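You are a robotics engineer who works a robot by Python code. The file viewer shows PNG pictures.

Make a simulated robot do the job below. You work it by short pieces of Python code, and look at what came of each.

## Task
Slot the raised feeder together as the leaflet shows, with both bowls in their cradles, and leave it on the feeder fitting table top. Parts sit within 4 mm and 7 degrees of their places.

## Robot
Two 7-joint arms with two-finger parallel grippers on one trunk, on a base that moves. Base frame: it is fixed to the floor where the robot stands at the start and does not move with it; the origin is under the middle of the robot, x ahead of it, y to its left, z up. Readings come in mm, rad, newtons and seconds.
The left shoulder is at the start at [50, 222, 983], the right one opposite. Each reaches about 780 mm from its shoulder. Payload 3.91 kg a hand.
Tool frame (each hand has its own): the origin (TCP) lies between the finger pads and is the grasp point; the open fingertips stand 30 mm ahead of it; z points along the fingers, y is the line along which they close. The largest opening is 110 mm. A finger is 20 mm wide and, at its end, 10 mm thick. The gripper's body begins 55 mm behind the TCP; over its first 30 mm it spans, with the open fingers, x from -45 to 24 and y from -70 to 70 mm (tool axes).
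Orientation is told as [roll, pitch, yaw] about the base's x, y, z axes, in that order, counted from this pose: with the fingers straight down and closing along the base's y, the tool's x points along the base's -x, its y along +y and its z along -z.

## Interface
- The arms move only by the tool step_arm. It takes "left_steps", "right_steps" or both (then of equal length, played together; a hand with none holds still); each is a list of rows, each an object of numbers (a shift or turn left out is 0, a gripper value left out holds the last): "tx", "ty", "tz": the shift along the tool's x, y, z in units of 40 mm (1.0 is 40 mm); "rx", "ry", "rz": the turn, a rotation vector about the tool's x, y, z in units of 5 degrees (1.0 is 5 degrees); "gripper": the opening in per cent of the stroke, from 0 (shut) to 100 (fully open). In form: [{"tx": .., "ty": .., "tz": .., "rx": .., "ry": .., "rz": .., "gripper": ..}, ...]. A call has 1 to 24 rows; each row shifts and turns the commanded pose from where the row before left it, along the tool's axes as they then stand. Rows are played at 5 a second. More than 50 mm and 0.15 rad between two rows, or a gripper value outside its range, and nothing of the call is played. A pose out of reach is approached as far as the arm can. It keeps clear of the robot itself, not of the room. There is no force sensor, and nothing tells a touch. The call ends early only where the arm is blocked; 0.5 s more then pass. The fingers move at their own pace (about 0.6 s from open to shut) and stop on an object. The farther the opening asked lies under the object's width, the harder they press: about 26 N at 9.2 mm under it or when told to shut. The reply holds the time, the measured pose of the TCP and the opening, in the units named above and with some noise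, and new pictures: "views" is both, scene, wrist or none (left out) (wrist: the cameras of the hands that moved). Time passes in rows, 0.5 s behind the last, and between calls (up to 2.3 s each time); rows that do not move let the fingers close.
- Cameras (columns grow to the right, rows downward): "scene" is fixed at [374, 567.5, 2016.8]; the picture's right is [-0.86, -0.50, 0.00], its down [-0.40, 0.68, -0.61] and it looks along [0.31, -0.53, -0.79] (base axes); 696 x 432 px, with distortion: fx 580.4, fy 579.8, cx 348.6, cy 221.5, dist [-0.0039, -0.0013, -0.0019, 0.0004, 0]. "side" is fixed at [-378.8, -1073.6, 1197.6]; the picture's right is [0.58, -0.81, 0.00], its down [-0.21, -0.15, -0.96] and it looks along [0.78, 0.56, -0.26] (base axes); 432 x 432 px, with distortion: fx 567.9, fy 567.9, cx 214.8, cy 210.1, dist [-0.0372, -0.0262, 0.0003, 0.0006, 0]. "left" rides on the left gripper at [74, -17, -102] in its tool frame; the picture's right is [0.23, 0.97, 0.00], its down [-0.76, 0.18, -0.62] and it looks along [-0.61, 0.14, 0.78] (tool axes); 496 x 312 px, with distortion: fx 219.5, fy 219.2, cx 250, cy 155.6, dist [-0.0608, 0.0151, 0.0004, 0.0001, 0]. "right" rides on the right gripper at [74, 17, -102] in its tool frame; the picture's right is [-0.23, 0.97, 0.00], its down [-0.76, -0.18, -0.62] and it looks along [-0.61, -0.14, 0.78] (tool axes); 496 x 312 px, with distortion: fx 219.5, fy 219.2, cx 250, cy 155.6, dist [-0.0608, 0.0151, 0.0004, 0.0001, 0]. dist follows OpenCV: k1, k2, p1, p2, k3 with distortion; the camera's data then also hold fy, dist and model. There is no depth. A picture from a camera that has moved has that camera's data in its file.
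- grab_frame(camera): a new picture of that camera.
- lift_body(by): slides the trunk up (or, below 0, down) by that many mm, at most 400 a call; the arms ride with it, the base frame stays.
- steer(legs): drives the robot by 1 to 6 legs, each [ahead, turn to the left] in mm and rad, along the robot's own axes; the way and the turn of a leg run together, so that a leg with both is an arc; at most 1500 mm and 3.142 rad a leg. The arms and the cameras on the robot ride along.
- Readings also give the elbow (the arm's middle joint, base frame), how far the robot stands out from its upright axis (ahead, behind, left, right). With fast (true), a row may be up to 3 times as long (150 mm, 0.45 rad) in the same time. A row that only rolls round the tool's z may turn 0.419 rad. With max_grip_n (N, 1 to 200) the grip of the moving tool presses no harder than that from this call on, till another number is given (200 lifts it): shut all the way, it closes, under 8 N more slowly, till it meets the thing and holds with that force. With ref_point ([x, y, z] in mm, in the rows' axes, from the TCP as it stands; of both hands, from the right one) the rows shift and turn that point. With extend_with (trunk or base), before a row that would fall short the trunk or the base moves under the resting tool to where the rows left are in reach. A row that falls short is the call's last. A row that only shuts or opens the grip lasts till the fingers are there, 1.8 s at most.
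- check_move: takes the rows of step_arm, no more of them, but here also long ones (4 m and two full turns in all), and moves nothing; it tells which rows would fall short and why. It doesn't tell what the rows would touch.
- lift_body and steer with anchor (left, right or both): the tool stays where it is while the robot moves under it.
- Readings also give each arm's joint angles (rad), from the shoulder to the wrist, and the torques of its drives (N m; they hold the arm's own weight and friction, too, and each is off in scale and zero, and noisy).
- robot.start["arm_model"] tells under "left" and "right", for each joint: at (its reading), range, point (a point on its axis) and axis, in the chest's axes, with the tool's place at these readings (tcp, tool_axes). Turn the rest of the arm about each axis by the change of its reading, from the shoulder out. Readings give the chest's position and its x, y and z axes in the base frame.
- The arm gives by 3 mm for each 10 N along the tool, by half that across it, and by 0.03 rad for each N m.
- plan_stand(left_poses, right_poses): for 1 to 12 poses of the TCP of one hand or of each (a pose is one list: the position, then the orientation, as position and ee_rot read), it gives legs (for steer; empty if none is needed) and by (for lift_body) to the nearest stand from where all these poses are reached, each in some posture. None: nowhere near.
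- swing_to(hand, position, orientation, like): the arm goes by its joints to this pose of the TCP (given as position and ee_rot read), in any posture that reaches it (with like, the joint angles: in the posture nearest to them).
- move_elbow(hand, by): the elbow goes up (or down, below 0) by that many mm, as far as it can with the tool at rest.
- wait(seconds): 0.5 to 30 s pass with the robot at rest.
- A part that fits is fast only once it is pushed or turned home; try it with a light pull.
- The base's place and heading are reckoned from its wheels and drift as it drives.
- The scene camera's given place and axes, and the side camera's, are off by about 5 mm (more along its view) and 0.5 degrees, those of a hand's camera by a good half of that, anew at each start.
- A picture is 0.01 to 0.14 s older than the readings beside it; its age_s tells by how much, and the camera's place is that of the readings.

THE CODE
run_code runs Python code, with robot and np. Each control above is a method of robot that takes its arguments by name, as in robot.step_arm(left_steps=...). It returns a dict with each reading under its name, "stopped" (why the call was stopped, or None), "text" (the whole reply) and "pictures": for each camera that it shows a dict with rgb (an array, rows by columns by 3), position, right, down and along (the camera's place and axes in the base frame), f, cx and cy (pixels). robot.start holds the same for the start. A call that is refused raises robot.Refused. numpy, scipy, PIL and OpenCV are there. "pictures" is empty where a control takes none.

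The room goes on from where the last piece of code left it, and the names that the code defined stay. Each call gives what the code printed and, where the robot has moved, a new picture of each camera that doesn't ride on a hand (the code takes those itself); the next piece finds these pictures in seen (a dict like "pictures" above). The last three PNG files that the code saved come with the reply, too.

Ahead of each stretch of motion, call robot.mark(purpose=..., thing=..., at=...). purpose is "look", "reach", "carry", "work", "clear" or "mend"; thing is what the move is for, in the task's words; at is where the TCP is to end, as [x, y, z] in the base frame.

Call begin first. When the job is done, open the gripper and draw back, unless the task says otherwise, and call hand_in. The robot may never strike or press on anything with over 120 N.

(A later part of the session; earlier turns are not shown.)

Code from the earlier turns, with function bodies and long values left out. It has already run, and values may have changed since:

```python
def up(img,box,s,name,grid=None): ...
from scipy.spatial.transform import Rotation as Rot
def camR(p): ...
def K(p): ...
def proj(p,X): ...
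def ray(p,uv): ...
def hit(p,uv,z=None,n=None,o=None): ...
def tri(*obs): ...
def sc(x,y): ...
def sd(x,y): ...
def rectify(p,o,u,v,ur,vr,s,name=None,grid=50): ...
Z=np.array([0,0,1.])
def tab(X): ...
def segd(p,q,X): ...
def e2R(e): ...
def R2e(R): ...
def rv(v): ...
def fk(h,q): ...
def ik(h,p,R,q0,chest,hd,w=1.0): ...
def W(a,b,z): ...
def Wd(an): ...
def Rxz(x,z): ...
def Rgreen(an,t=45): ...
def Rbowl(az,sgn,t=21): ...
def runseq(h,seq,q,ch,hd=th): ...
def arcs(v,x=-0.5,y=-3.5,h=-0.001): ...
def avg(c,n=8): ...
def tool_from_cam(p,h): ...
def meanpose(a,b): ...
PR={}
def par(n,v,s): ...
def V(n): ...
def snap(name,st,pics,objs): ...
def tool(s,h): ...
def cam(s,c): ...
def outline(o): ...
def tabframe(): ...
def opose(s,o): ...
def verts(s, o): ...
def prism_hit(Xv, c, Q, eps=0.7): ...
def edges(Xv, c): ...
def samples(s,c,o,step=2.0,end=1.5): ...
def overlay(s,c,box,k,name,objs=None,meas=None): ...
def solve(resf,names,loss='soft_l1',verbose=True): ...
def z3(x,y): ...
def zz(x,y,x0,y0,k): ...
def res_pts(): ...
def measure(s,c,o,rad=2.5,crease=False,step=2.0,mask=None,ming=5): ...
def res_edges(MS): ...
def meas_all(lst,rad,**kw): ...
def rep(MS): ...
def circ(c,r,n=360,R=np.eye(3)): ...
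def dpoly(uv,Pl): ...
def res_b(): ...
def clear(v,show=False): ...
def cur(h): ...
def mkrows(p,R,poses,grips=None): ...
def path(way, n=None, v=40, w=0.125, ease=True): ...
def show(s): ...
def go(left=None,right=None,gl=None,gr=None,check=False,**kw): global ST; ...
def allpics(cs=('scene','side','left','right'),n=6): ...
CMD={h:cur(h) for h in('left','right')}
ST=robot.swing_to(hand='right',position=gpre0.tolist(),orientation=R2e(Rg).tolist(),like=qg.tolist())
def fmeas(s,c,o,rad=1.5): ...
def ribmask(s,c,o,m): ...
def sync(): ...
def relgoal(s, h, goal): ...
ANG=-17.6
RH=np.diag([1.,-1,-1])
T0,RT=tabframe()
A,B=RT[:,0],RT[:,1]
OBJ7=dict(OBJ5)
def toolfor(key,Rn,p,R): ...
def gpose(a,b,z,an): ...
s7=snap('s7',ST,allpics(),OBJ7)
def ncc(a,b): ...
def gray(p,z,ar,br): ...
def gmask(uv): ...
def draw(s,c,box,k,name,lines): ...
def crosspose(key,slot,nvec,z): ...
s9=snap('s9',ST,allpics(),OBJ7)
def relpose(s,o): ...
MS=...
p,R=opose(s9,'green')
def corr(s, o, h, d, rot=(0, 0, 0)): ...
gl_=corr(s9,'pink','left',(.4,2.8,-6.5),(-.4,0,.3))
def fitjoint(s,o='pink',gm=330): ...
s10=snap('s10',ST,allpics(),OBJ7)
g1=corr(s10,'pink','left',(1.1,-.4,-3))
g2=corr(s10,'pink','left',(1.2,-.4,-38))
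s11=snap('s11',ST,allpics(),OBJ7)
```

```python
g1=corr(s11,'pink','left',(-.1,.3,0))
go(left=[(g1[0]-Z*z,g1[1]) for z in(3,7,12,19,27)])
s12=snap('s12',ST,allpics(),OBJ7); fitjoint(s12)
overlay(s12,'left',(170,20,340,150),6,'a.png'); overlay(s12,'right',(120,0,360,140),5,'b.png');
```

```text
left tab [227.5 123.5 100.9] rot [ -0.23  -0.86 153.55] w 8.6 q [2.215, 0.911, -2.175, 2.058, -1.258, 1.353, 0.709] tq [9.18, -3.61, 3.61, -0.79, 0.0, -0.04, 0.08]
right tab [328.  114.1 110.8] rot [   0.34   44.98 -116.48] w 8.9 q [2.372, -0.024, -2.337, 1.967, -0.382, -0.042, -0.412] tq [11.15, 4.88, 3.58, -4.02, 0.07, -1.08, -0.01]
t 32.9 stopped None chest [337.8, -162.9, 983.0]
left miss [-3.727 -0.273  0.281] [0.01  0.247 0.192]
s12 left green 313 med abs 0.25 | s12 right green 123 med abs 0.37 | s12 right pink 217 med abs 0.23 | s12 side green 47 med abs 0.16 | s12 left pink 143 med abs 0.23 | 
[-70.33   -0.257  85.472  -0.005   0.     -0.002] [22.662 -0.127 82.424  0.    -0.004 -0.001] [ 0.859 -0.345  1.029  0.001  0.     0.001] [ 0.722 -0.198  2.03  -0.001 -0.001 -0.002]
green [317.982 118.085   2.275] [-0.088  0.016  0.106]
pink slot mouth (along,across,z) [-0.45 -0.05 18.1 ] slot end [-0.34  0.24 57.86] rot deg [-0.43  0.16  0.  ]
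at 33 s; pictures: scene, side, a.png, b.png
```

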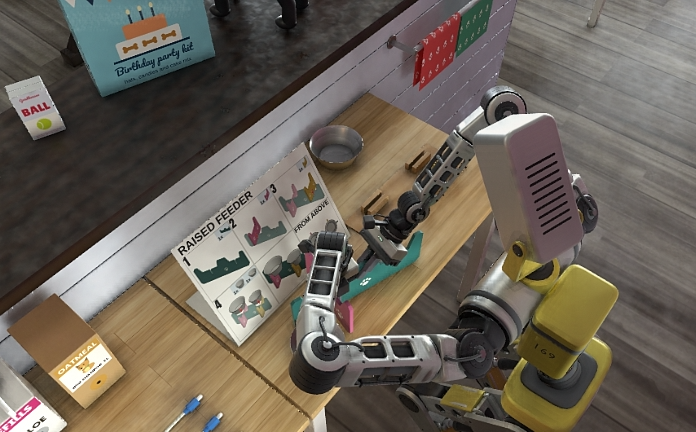

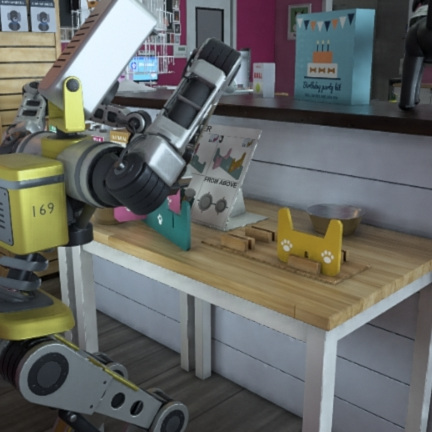

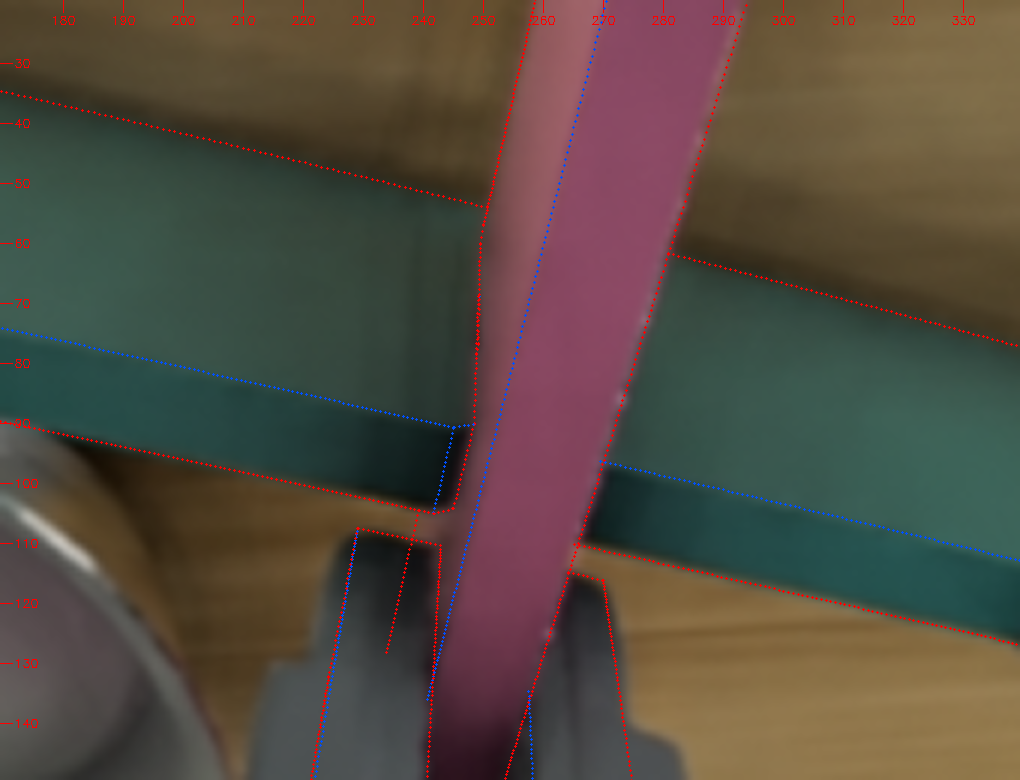

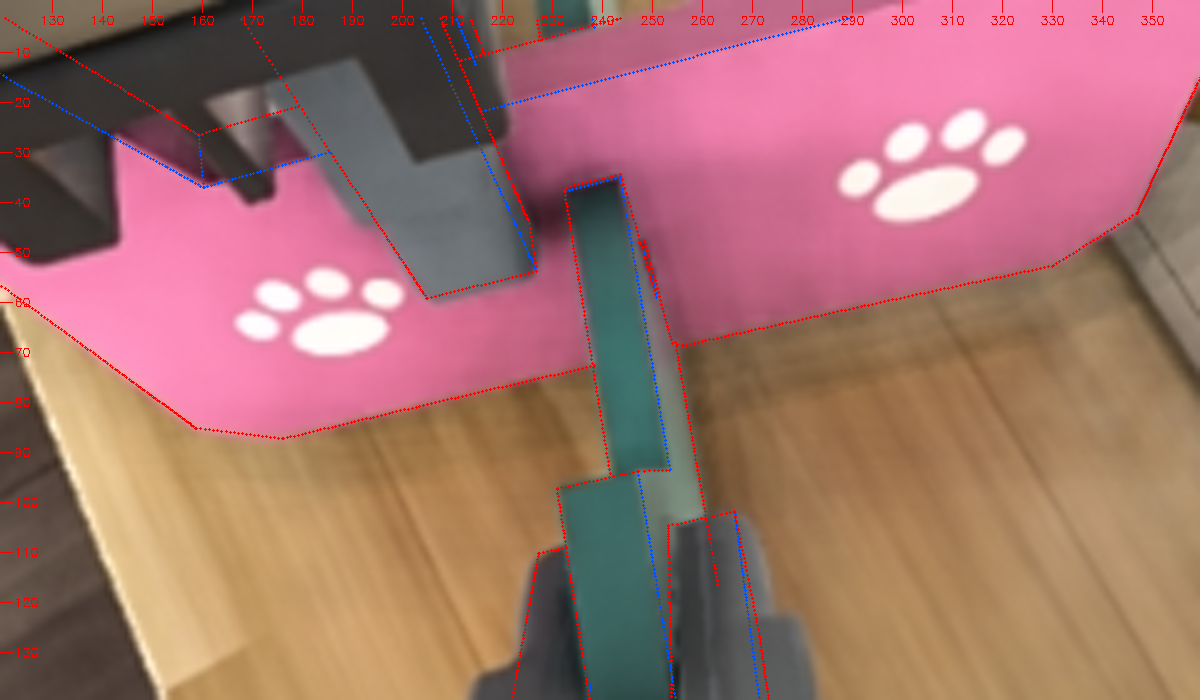

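```python
g1=corr(s12,'pink','left',(.7,0,0))
go(left=[(g1[0]-Z*z,g1[1]) for z in(5,11,15,18,20.5)])
s13=snap('s13',ST,allpics(),OBJ7); fitjoint(s13)
overlay(s13,'left',(170,20,340,150),6,'a.png'); overlay(s13,'right',(120,0,380,140),5,'b.png');
```

```text
left tab [228.5 123.7  82.7] rot [ -0.11  -0.52 153.55] w 8.6 q [2.171, 0.908, -2.192, 2.068, -1.306, 1.307, 0.726] tq [8.31, -3.04, 2.62, -0.84, -0.23, -0.19, 0.23]
right tab [329.2 114.4 110.9] rot [   0.46   44.75 -116.65] w 8.9 q [2.374, -0.026, -2.34, 1.967, -0.38, -0.042, -0.408] tq [11.63, 4.48, 4.21, -3.94, -0.02, -1.31, -0.02]
t 34.1 stopped None chest [337.5, -163.1, 983.1]
left miss [-3.408  0.098  2.581] [0.304 0.035 0.194]
s13 left green 324 med abs 0.14 | s13 right green 135 med abs 0.23 | s13 right pink 228 med abs 0.23 | s13 side green 42 med abs 0.13 | s13 left pink 142 med abs 0.15 | 
[-69.747  -0.392  85.261  -0.007   0.004  -0.002] [22.261 -0.002 83.38   0.001 -0.    -0.003] [ 0.857 -0.245  0.379 -0.     0.     0.001] [-0.14  -0.716  2.206 -0.001 -0.001 -0.001]
green [319.805 117.861   1.754] [-0.072 -0.019 -0.182]
pink slot mouth (along,across,z) [-0.31 -0.2  -0.61] slot end [-0.15  0.1  39.15] rot deg [-0.43  0.22  0.22]
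at 34 s; pictures: scene, side, a.png, b.png
```

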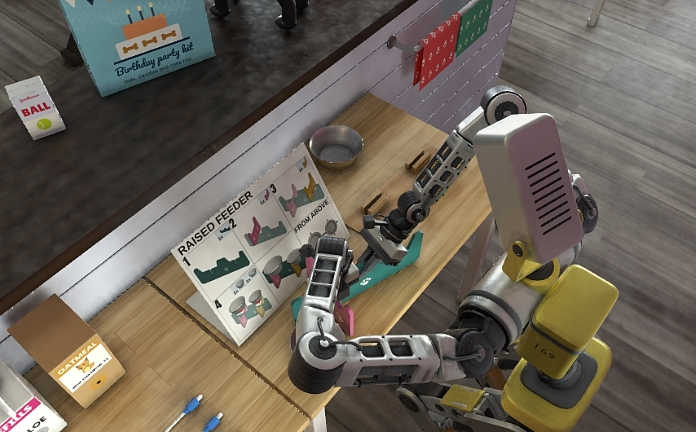

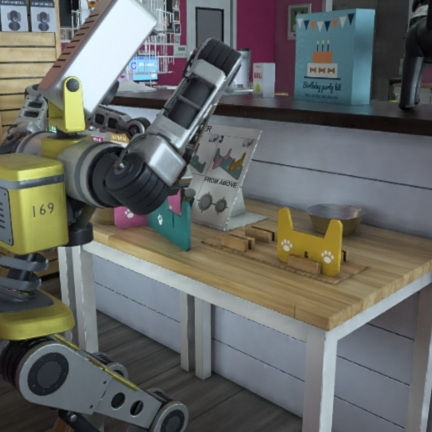

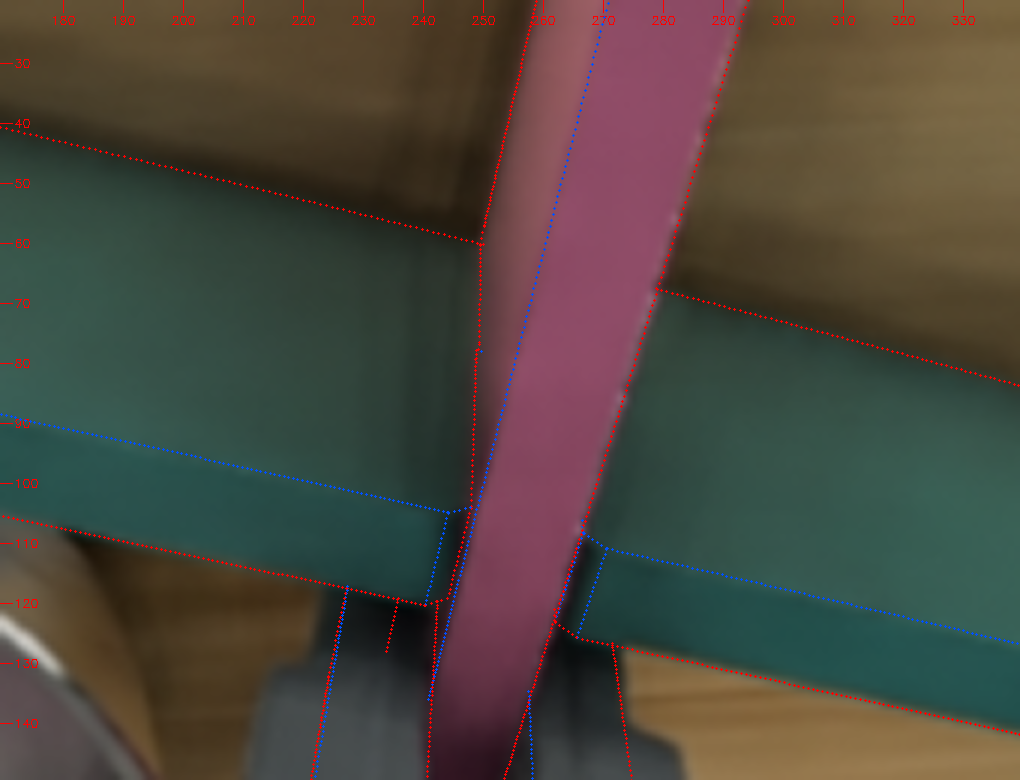

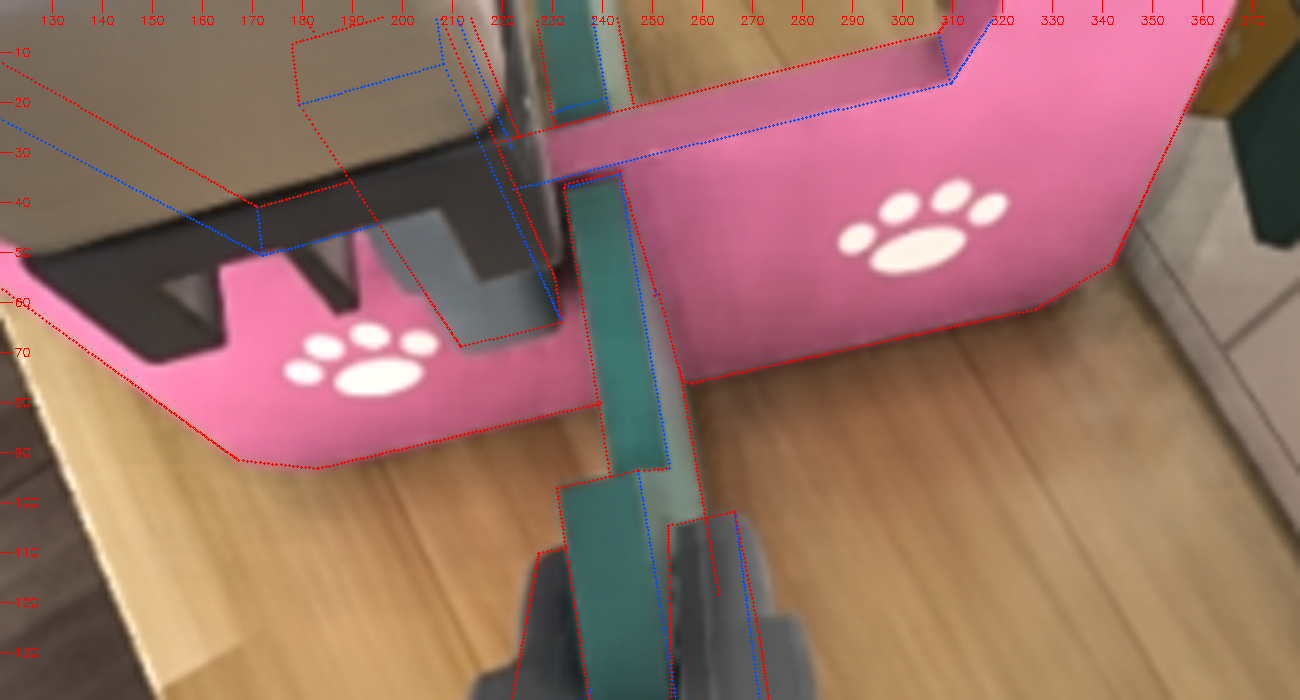

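```python
home=CMD['left']
go(left=[(home[0]+Z*z,home[1]) for z in(3,5.5)])
s14=snap('s14',ST,allpics(),OBJ7); fitjoint(s14)
overlay(s14,'right',(190,0,330,100),8,'b.png');
```

```text
left tab [229.7 123.9  84.9] rot [ -0.34  -0.86 153.5 ] w 8.6 q [2.176, 0.908, -2.189, 2.065, -1.299, 1.318, 0.723] tq [10.29, -2.97, 4.36, -1.37, 0.17, 0.0, 0.0]
right tab [328.7 115.1 110.8] rot [   0.23   45.32 -116.6 ] w 8.9 q [2.368, -0.016, -2.335, 1.969, -0.386, -0.044, -0.414] tq [10.28, 4.49, 3.08, -3.07, -0.11, -0.85, -0.05]
t 34.7 stopped None chest [337.7, -163.1, 983.0]
left miss [-2.223  0.29  -0.719] [0.044 0.356 0.133]
s14 left green 326 med abs 0.15 | s14 right green 132 med abs 0.28 | s14 right pink 221 med abs 0.15 | s14 side green 42 med abs 0.15 | s14 left pink 143 med abs 0.17 | 
[-70.021  -0.372  85.356  -0.006   0.003  -0.003] [22.411 -0.057 83.073  0.001 -0.003 -0.002] [ 0.564 -0.103  1.18   0.    -0.     0.001] [ 0.505  0.66   1.842 -0.001 -0.    -0.001]
green [318.486 118.164   3.1  ] [-0.192  0.437 -0.026]
pink slot mouth (along,across,z) [-0.19 -0.17 -0.6 ] slot end [-0.25  0.11 39.16] rot deg [-0.4  -0.08  0.12]
at 35 s; pictures: scene, side, b.png
```

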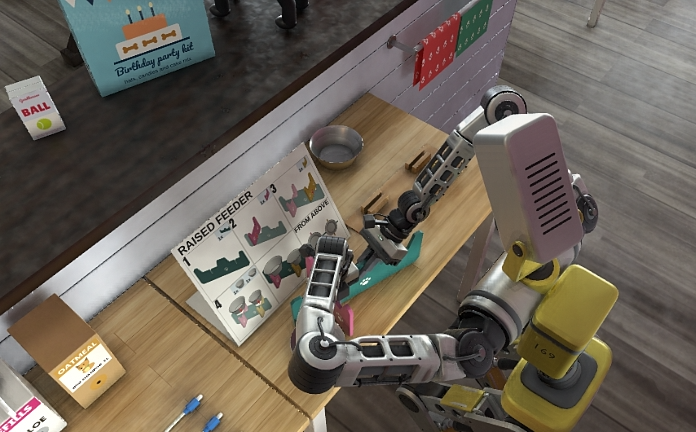

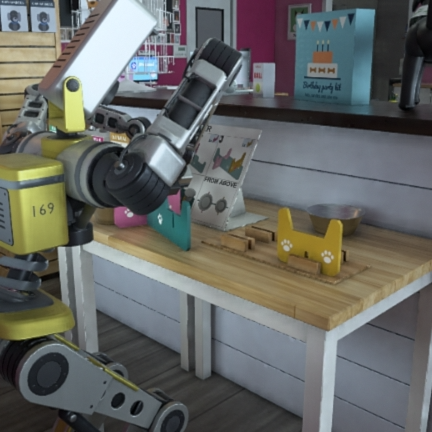

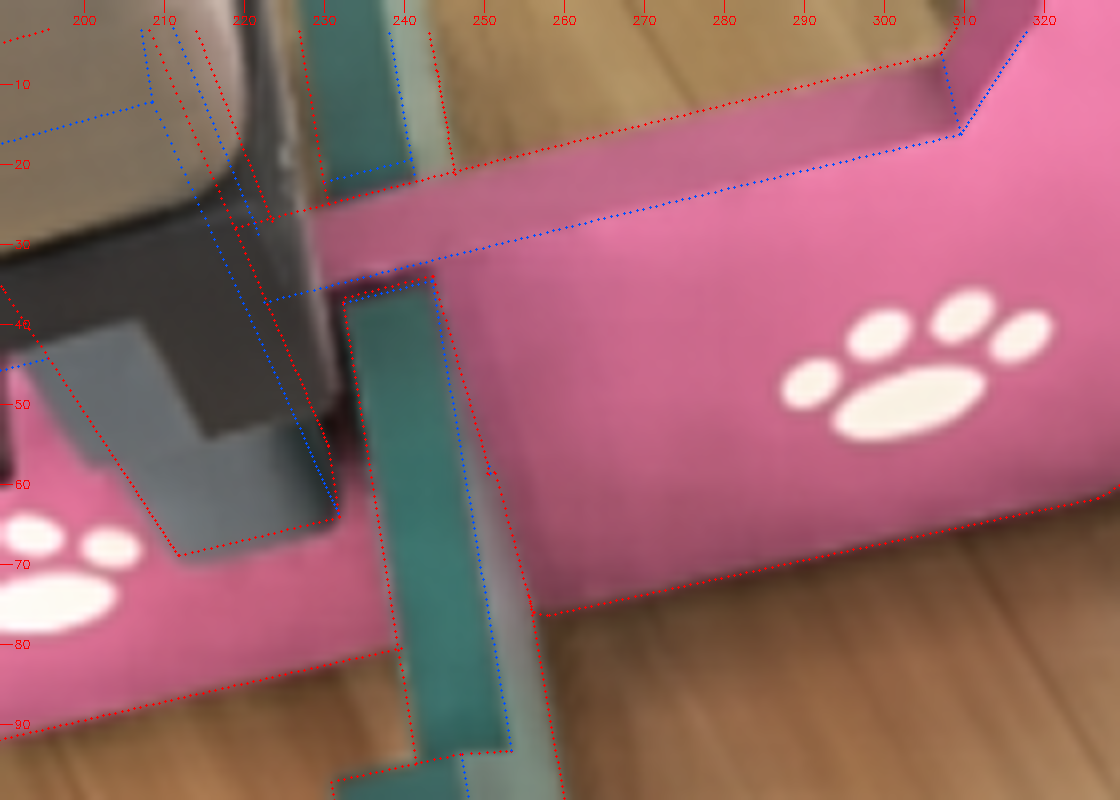

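```python
Ry=Rxz(-A,-Z); yk=W(770+22,165.2,86.4)
p0,R0_=CMD['right']
back=p0-R0_[:,2]*65
pr=[(p0,R0_)]*2+path([(p0,R0_),(back,R0_),(W(580,135,222),Rgreen(-8,20)),(W(770,163,195),Ry),(yk+Z*72,Ry)],v=42)
print(len(pr))
pl=[(home[0]+Z*2.3,home[1])]
go(left=pl,right=pr,check=True)
robot.mark(purpose='reach',thing='yellow cross panel',at=yk.round(1).tolist())
go(left=pl,right=pr,gr=[0,36])
p,R=opose(s13,'green'); par('green1',np.r_[tab(p),0,0,0],np.array([3,3,1,.01,.005,.01]))
OBJ15=dict(OBJ7); OBJ15['green']=('table','green1',np.radians(ANG))
s15=snap('s15',ST,allpics(),OBJ15)
overlay(s15,'right',(100,0,400,210),4,'a.png'); overlay(s15,'left',(0,0,496,230),2,'b.png');
```

```text
17
every row is in reach
left tab [229.7 123.9  83.4] rot [ -0.23  -0.86 153.5 ] w 8.6 q [2.173, 0.908, -2.189, 2.063, -1.299, 1.316, 0.723] tq [9.03, -3.83, 3.56, -1.05, -0.21, -0.11, 0.03]
right tab [793.8 163.3 158.5] rot [  0.46  -0.06 -99.18] w 39.9 q [2.304, 1.07, -2.178, 1.721, -1.241, 1.571, -1.042] tq [9.61, -4.66, 5.61, -1.3, -0.1, -0.09, 0.06]
t 38.8 stopped None chest [337.4, -164.0, 981.1]
left miss [-2.223  0.29   0.981] [0.01  0.247 0.135]
right miss [ 1.849 -1.867  0.139] [ 0.458 -0.057  0.046]
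at 39 s; pictures: scene, side, a.png, b.png
```

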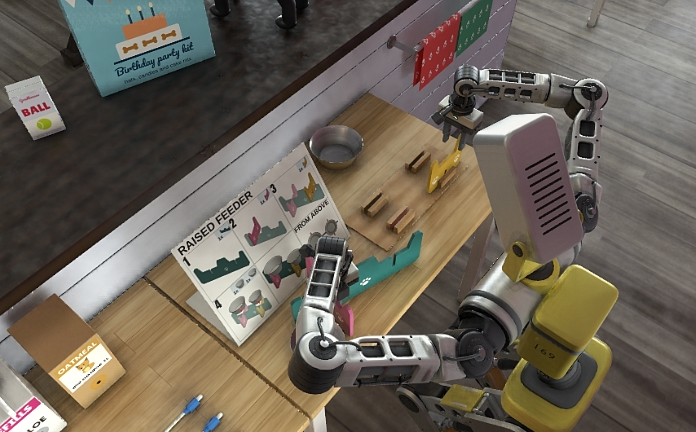

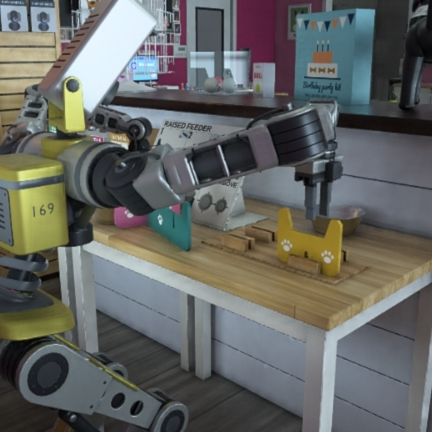

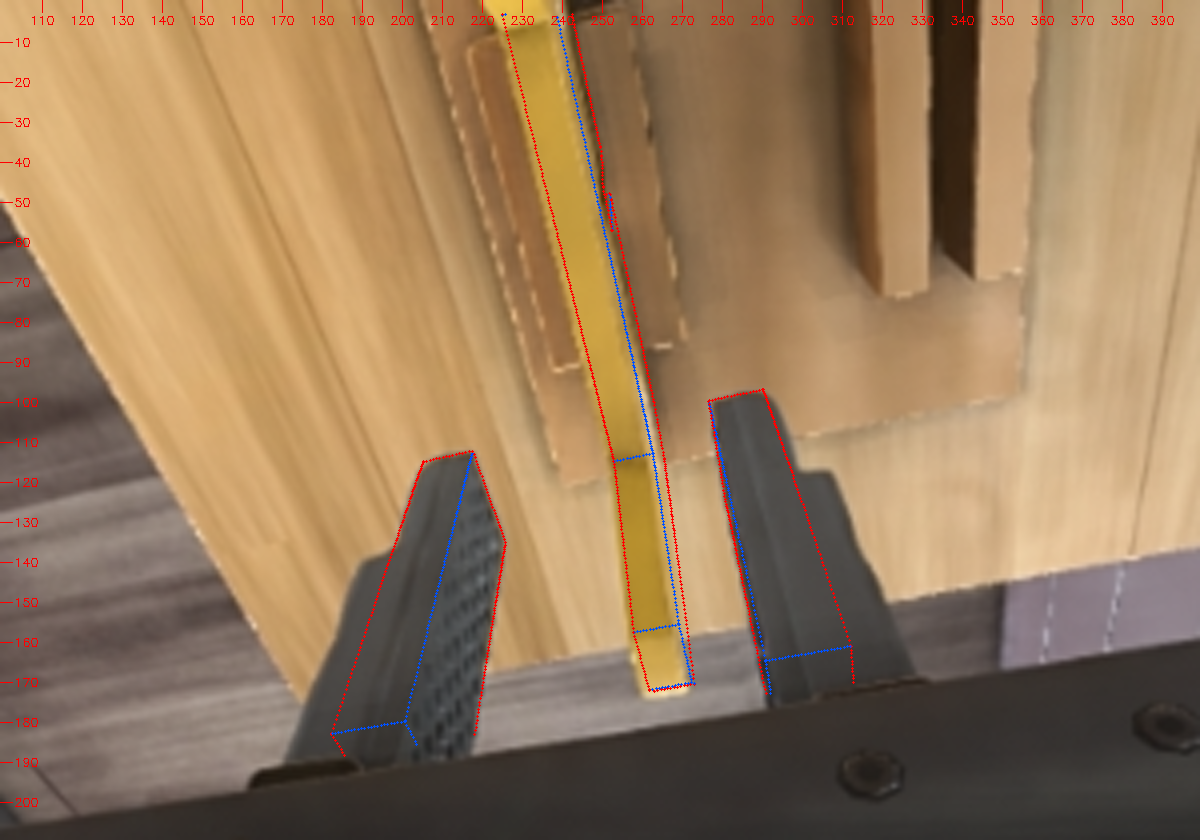

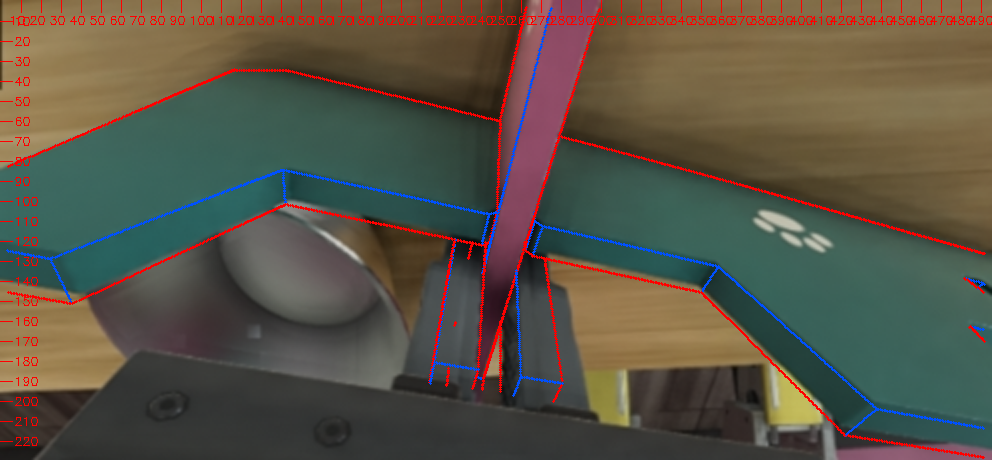

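```python
for rad in(2.5,1.5):
    MS=[ribmask(m['s'],m['c'],m['o'],m) for m in meas_all([(s15,'right','yellow')],rad,crease=True)]+[m for m in(fmeas(s15,'side','fin'+g_+'right') for g_ in'+-') if m]
    solve(lambda:res_edges(MS),['s15right'],verbose=rad==1.5)
p,R=opose(s15,'yellow'); tp,Rt=tool(s15,'right'); print('yellow in right tool',Rt.T@(p-tp),Rt.T@R)
CMD['right']=cur('right')
goal=relgoal(s15,'right',(p+R@[22,0,V('F')+1],Rxz(-R[:,0],-Z)))
pr=path([CMD['right'],goal],n=5)
go(right=pr+[pr[-1]],gr=[36]*5+[0])
s16=snap('s16',ST,allpics(),OBJ15)
p,R=opose(s16,'yellow'); tp,Rt=tool(s16,'right'); print('yellow in right tool',Rt.T@(p-tp),Rt.T@R)
overlay(s16,'right',(150,0,350,210),4,'a.png'); overlay(s16,'side',(260,150,370,290),7,'b.png');
```

```text
s15right [ 1.415  0.934 -1.155  0.    -0.     0.001] +- [0.106 0.228 0.295 0.001 0.001 0.001]
yellow in right tool [ 22.309   0.5   152.095] [[-1.    -0.004 -0.001]
 [-0.004  1.     0.011]
 [ 0.001  0.011 -1.   ]]
left tab [229.7 123.8  83.4] rot [ -0.23  -0.86 153.5 ] w 8.6 q [2.168, 0.906, -2.19, 2.065, -1.302, 1.311, 0.724] tq [9.84, -3.38, 3.53, -1.09, -0.17, -0.11, 0.08]
right tab [792.1 165.4  86.8] rot [ -0.4    0.   -99.24] w 8.5 q [2.117, 1.093, -2.171, 1.756, -1.347, 1.431, -1.018] tq [10.33, -3.25, 5.73, -0.59, -0.09, -0.17, 0.0]
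t 40.7 stopped None chest [336.9, -165.1, 984.8]
right miss [-1.551  0.154 -0.395] [-0.389  0.018  0.164]
yellow in right tool [22.127  0.56  81.099] [[-1.    -0.002  0.   ]
 [-0.002  1.    -0.004]
 [-0.    -0.004 -1.   ]]
at 41 s; pictures: scene, side, a.png, b.png
```

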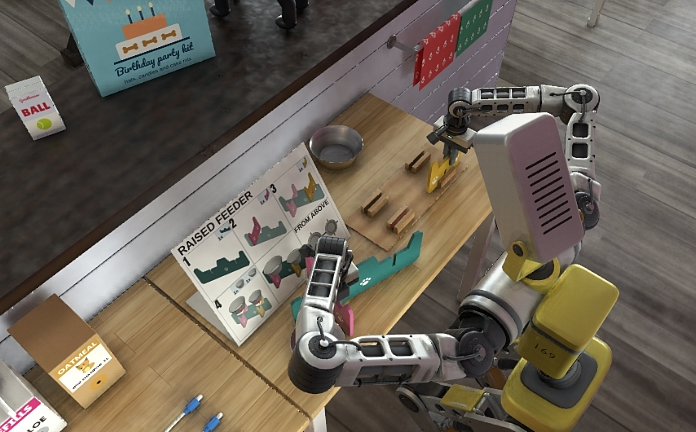

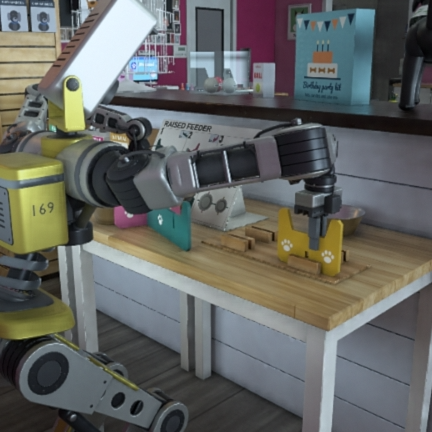

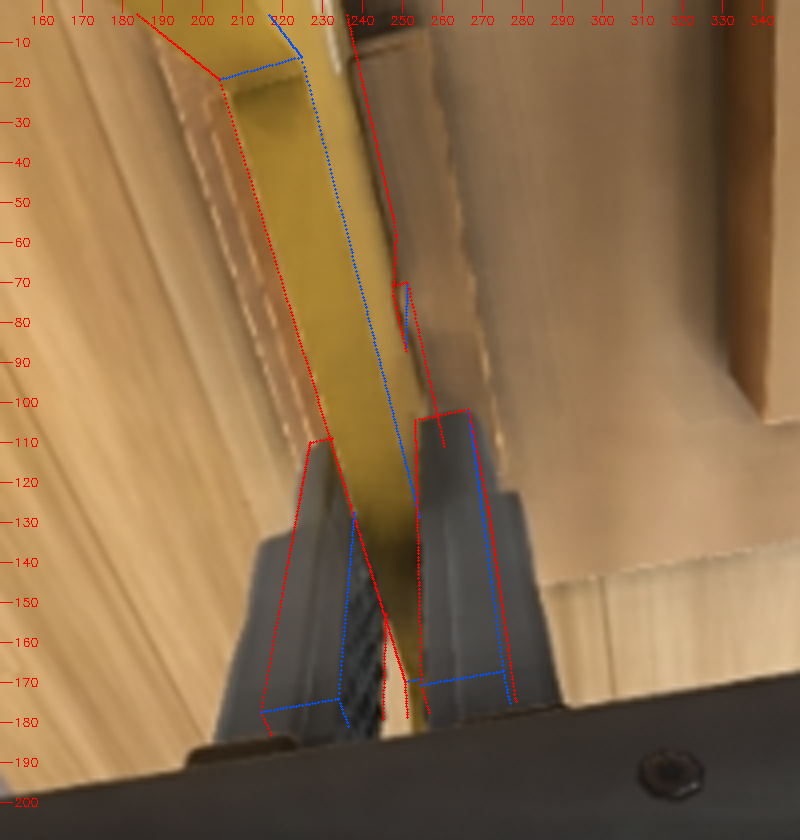

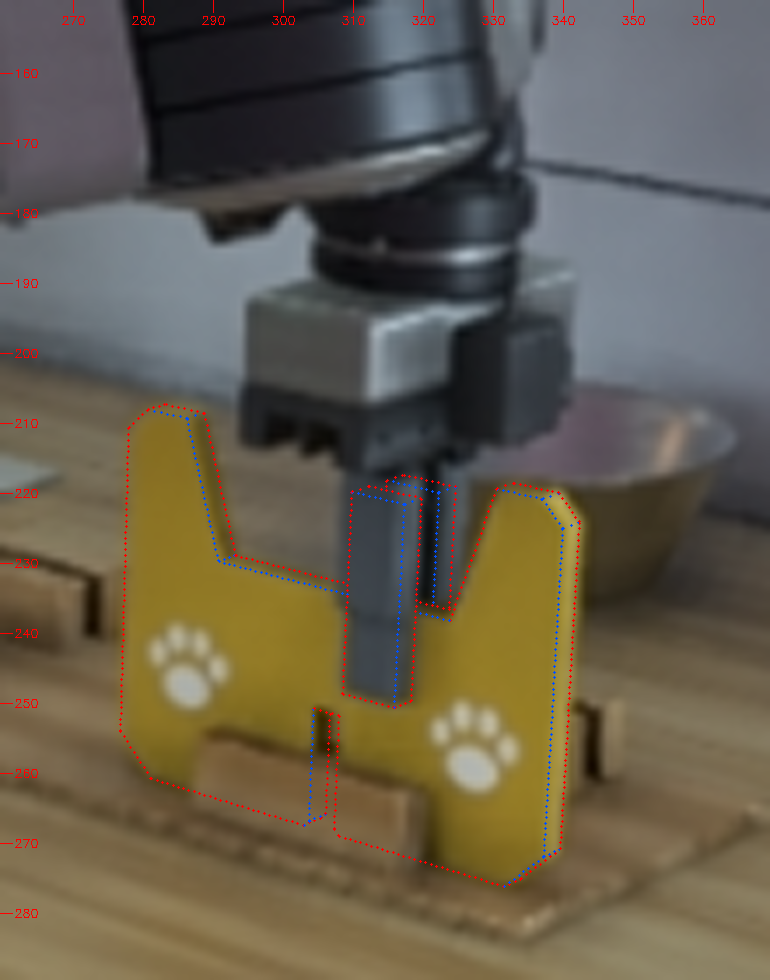

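```python
for rad in(2.5,1.5):
    MS=meas_all([(s15,'left','green'),(s15,'scene','green',dict(mask=lambda uv:(uv[:,0]>358)&(uv[:,1]<300))),(s15,'side','green',dict(mask=lambda uv:uv[:,1]>212))],rad)
    solve(lambda:res_edges(MS),['green1','s15left'],verbose=rad==1.5)
rep(MS)
par('yellowH',[21.5,0,80.8,0,0,0],np.array([1.2,.4,.8,.004,.008,.004]))
pg,Rg_=opose(s15,'green'); g=Rg_[:,0]; n=np.cross(Z,g); ys=pg+V('greendim')[2]*g; print(tab(ys))
goal=crosspose('yellowH',ys,-n,80+9); print(tab(goal[0]))
CMD['right']=cur('right'); p0,R0_=CMD['right']
pr=[(p0+Z*z,R0_) for z in(6,20)]+path([(p0+Z*20,R0_),(p0+Z*50,R0_),(W(690,155,212),Rxz(-Wd(15),-Z)),(W(520,115,238),Rxz(-Wd(58),-Z)),(goal[0]+Z*52+g*14,goal[1]),(goal[0]+Z*22,goal[1]),goal],v=38)
print(len(pr))
for p,R in pr:
    c=p+R@V('yellowH')[:3]; print(tab(c-82*R[:,0]).round(),tab(c+82*R[:,0]).round())
go(right=pr,check=True)
```

```text
green1 [318.527 118.081   1.204  -0.008  -0.004   0.004] +- [0.33  0.271 0.351 0.001 0.001 0.001]
s15left [ 0.309  1.701 -0.626  0.001 -0.002 -0.001] +- [0.335 0.32  0.409 0.001 0.001 0.001]
s15 left green 418 med abs 0.21 | s15 scene green 87 med abs 0.23 | s15 side green 51 med abs 0.15 | 
[416.202  87.55    1.579]
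[422.616 108.071 171.379]
18
[853. 165.  12.] [689. 165.  12.]
[853. 165.  26.] [689. 165.  26.]
[853. 165.  45.] [689. 165.  45.]
[846. 165.  75.] [682. 163.  75.]
[817. 167. 101.] [654. 154. 101.]
[779. 170. 121.] [617. 140. 121.]
[744. 171. 132.] [586. 126. 132.]
[716. 171. 139.] [563. 111. 139.]
[687. 171. 145.] [542.  94. 145.]
[657. 171. 150.] [524.  76. 150.]
[627. 170. 154.] [506.  58. 154.]
[594. 168. 156.] [489.  42. 156.]
[559. 167. 157.] [469.  29. 157.]
[516. 165. 155.] [445.  17. 155.]
[471. 163. 149.] [418.   7. 149.]
[446. 163. 131.] [397.   7. 131.]
[441. 166. 103.] [392.   9. 103.]
[441. 166.  91.] [392.   9.  91.]
every row is in reach
at 41 s; pictures: scene, side
```

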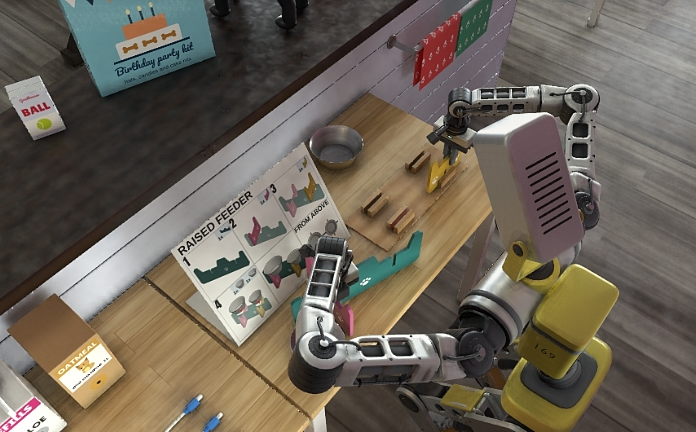

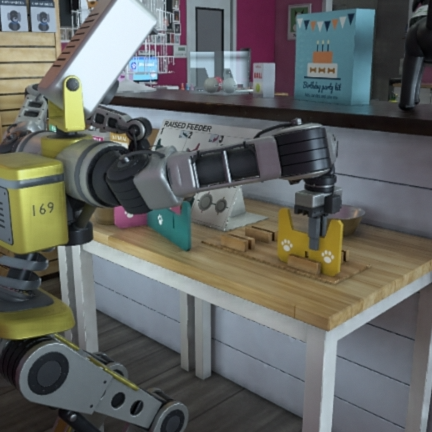

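```python
robot.mark(purpose='carry',thing='yellow cross panel',at=goal[0].round(1).tolist())
pr=pr[:-2]+[(goal[0]+Z*z,goal[1]) for z in(20,6,0)]
go(right=pr)
OBJ17=dict(OBJ15); OBJ17['yellow']=('right','yellowH',RH)
s17=snap('s17',ST,allpics(),OBJ17)
overlay(s17,'right',(160,0,330,130),7,'a.png'); overlay(s17,'scene',(320,210,440,330),8,'b.png'); overlay(s17,'side',(110,140,230,260),8,'c.png');
```

```text
left tab [229.7 123.9  83.4] rot [ -0.23  -0.86 153.5 ] w 8.6 q [2.171, 0.908, -2.189, 2.063, -1.3, 1.314, 0.723] tq [9.53, -3.47, 3.56, -1.26, -0.15, -0.09, 0.09]
right tab [421.8 111.5 171.2] rot [  0.17  -0.06 -26.87] w 8.5 q [2.079, 0.175, -1.742, 1.665, -1.08, 1.457, -1.431] tq [11.37, 2.03, 5.32, -2.45, -0.03, -0.12, 0.01]
t 45.0 stopped None chest [338.4, -163.2, 983.0]
right miss [-0.774  3.458 -0.14 ] [ 0.106  0.147 -0.289]
at 45 s; pictures: scene, side, a.png, b.png, c.png
```

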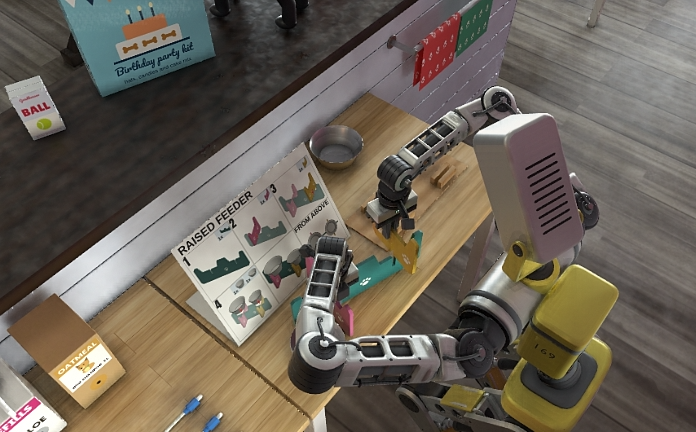

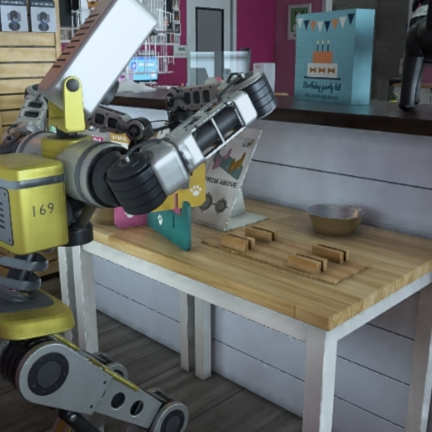

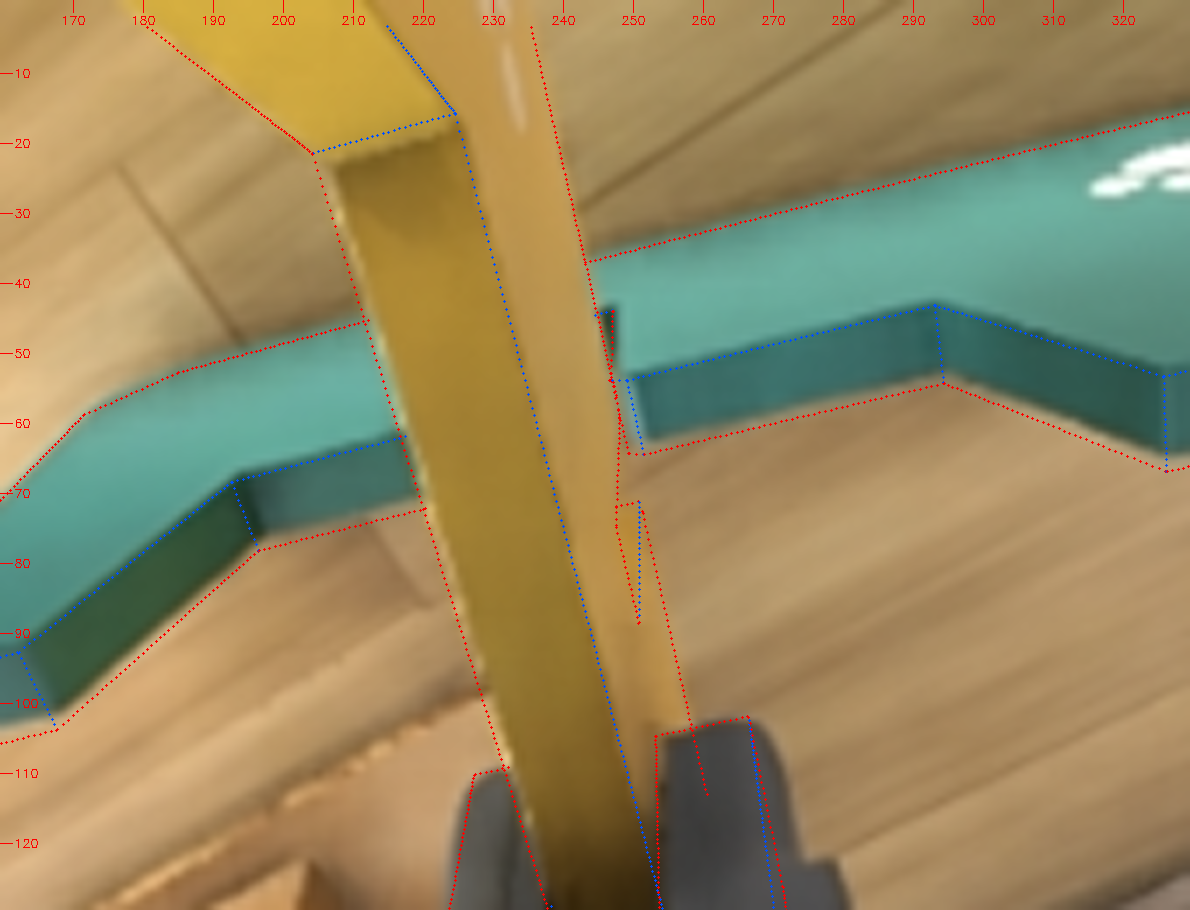

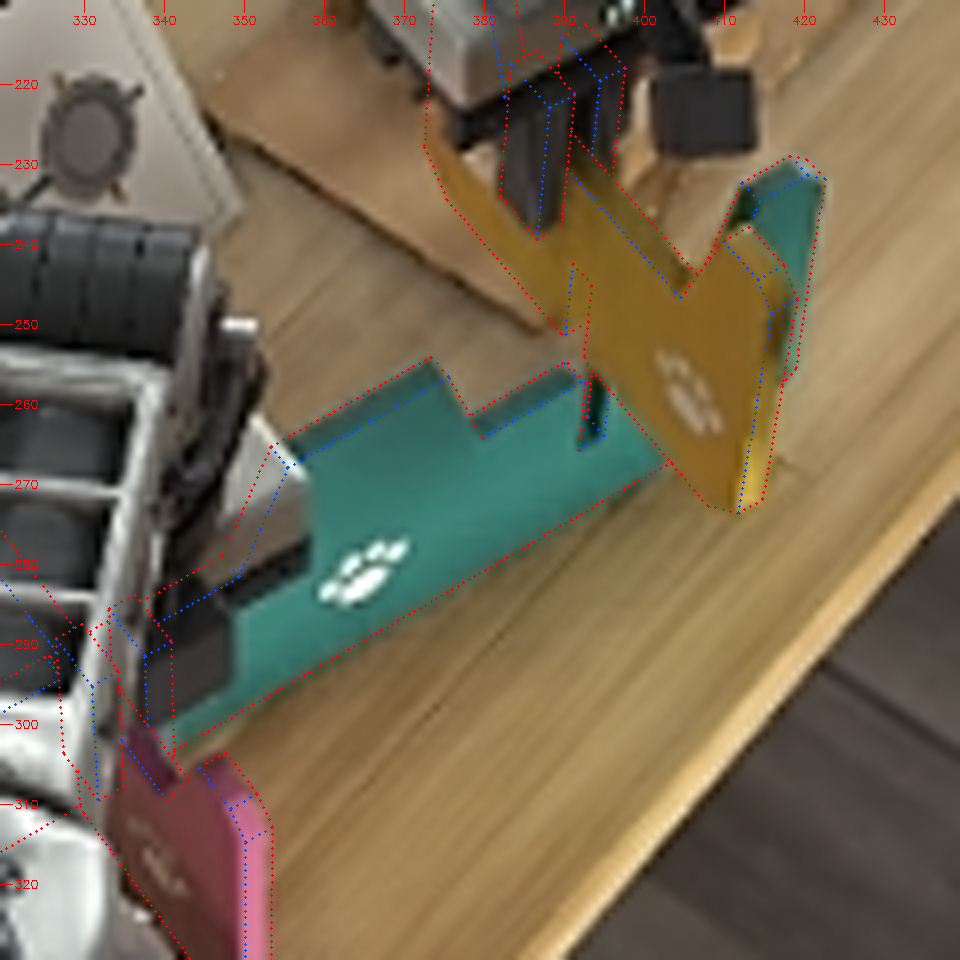

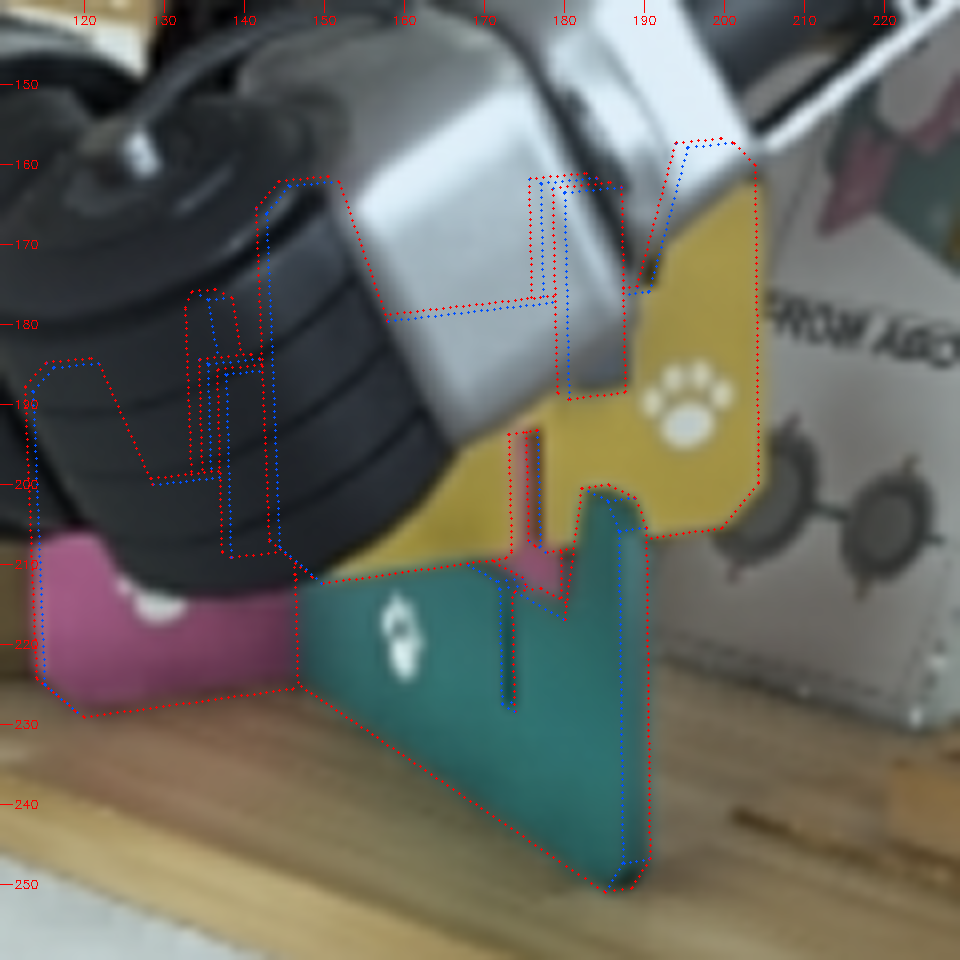

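```python
def sidemask(uv): return uv[:,1]>np.interp(uv[:,0],[120,140,150,166,180,190,205],[215,217,214,199,192,176,166])
def fitY(s,old=[]):
    PR[s['name']+'right'][2][:3]=1.5
    for rad in(3,2,1.5):
        L=[(s,'right','green'),(s,'right','yellow',dict(crease=True)),(s,'left','green'),(s,'side','green',dict(mask=sidemask)),(s,'side','yellow',dict(mask=sidemask)),
           (s,'scene','green',dict(mask=lambda uv:(uv[:,0]>358)&(uv[:,1]<300))),(s,'scene','yellow',dict(mask=lambda uv:uv[:,1]>YM))]
        MS=meas_all(L,rad)
        solve(lambda:res_edges(MS),['green1','yellowH',s['name']+'right',s['name']+'left'],verbose=False)
    rep(MS); print(V('green1'),V('yellowH'),V(s['name']+'right'),V(s['name']+'left'))
    return relpose(s,'yellow')
YM=232
relpose(s17,'yellow'); fitY(s17)
overlay(s17,'right',(195,10,285,110),10,'a.png'); up(s17['pics']['right']['rgb'],(225,40,275,100),16,'b.png',10);
```

```text
yellow slot mouth (along,across,z) [-1.25  1.2  90.07] slot end [ -0.98   0.79 129.83] rot deg [ 0.59  0.4  -0.26]
s17 right green 308 med abs 0.13 | s17 right yellow 240 med abs 0.35 | s17 left green 521 med abs 0.15 | s17 side green 62 med abs 0.15 | s17 side yellow 44 med abs 0.27 | s17 scene green 70 med abs 0.19 | s17 scene yellow 54 med abs 0.14 | 
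[318.273 118.644   0.976  -0.007  -0.001   0.002] [20.454 -0.003 82.491  0.002  0.002 -0.002] [ 0.498 -0.677  1.989 -0.     0.001  0.   ] [ 1.215  1.662  1.341 -0.001 -0.002 -0.   ]
yellow slot mouth (along,across,z) [-0.64  2.75 90.89] slot end [ -0.56   2.37 130.65] rot deg [ 0.55  0.11 -0.23]
at 45 s; pictures: a.png, b.png
```

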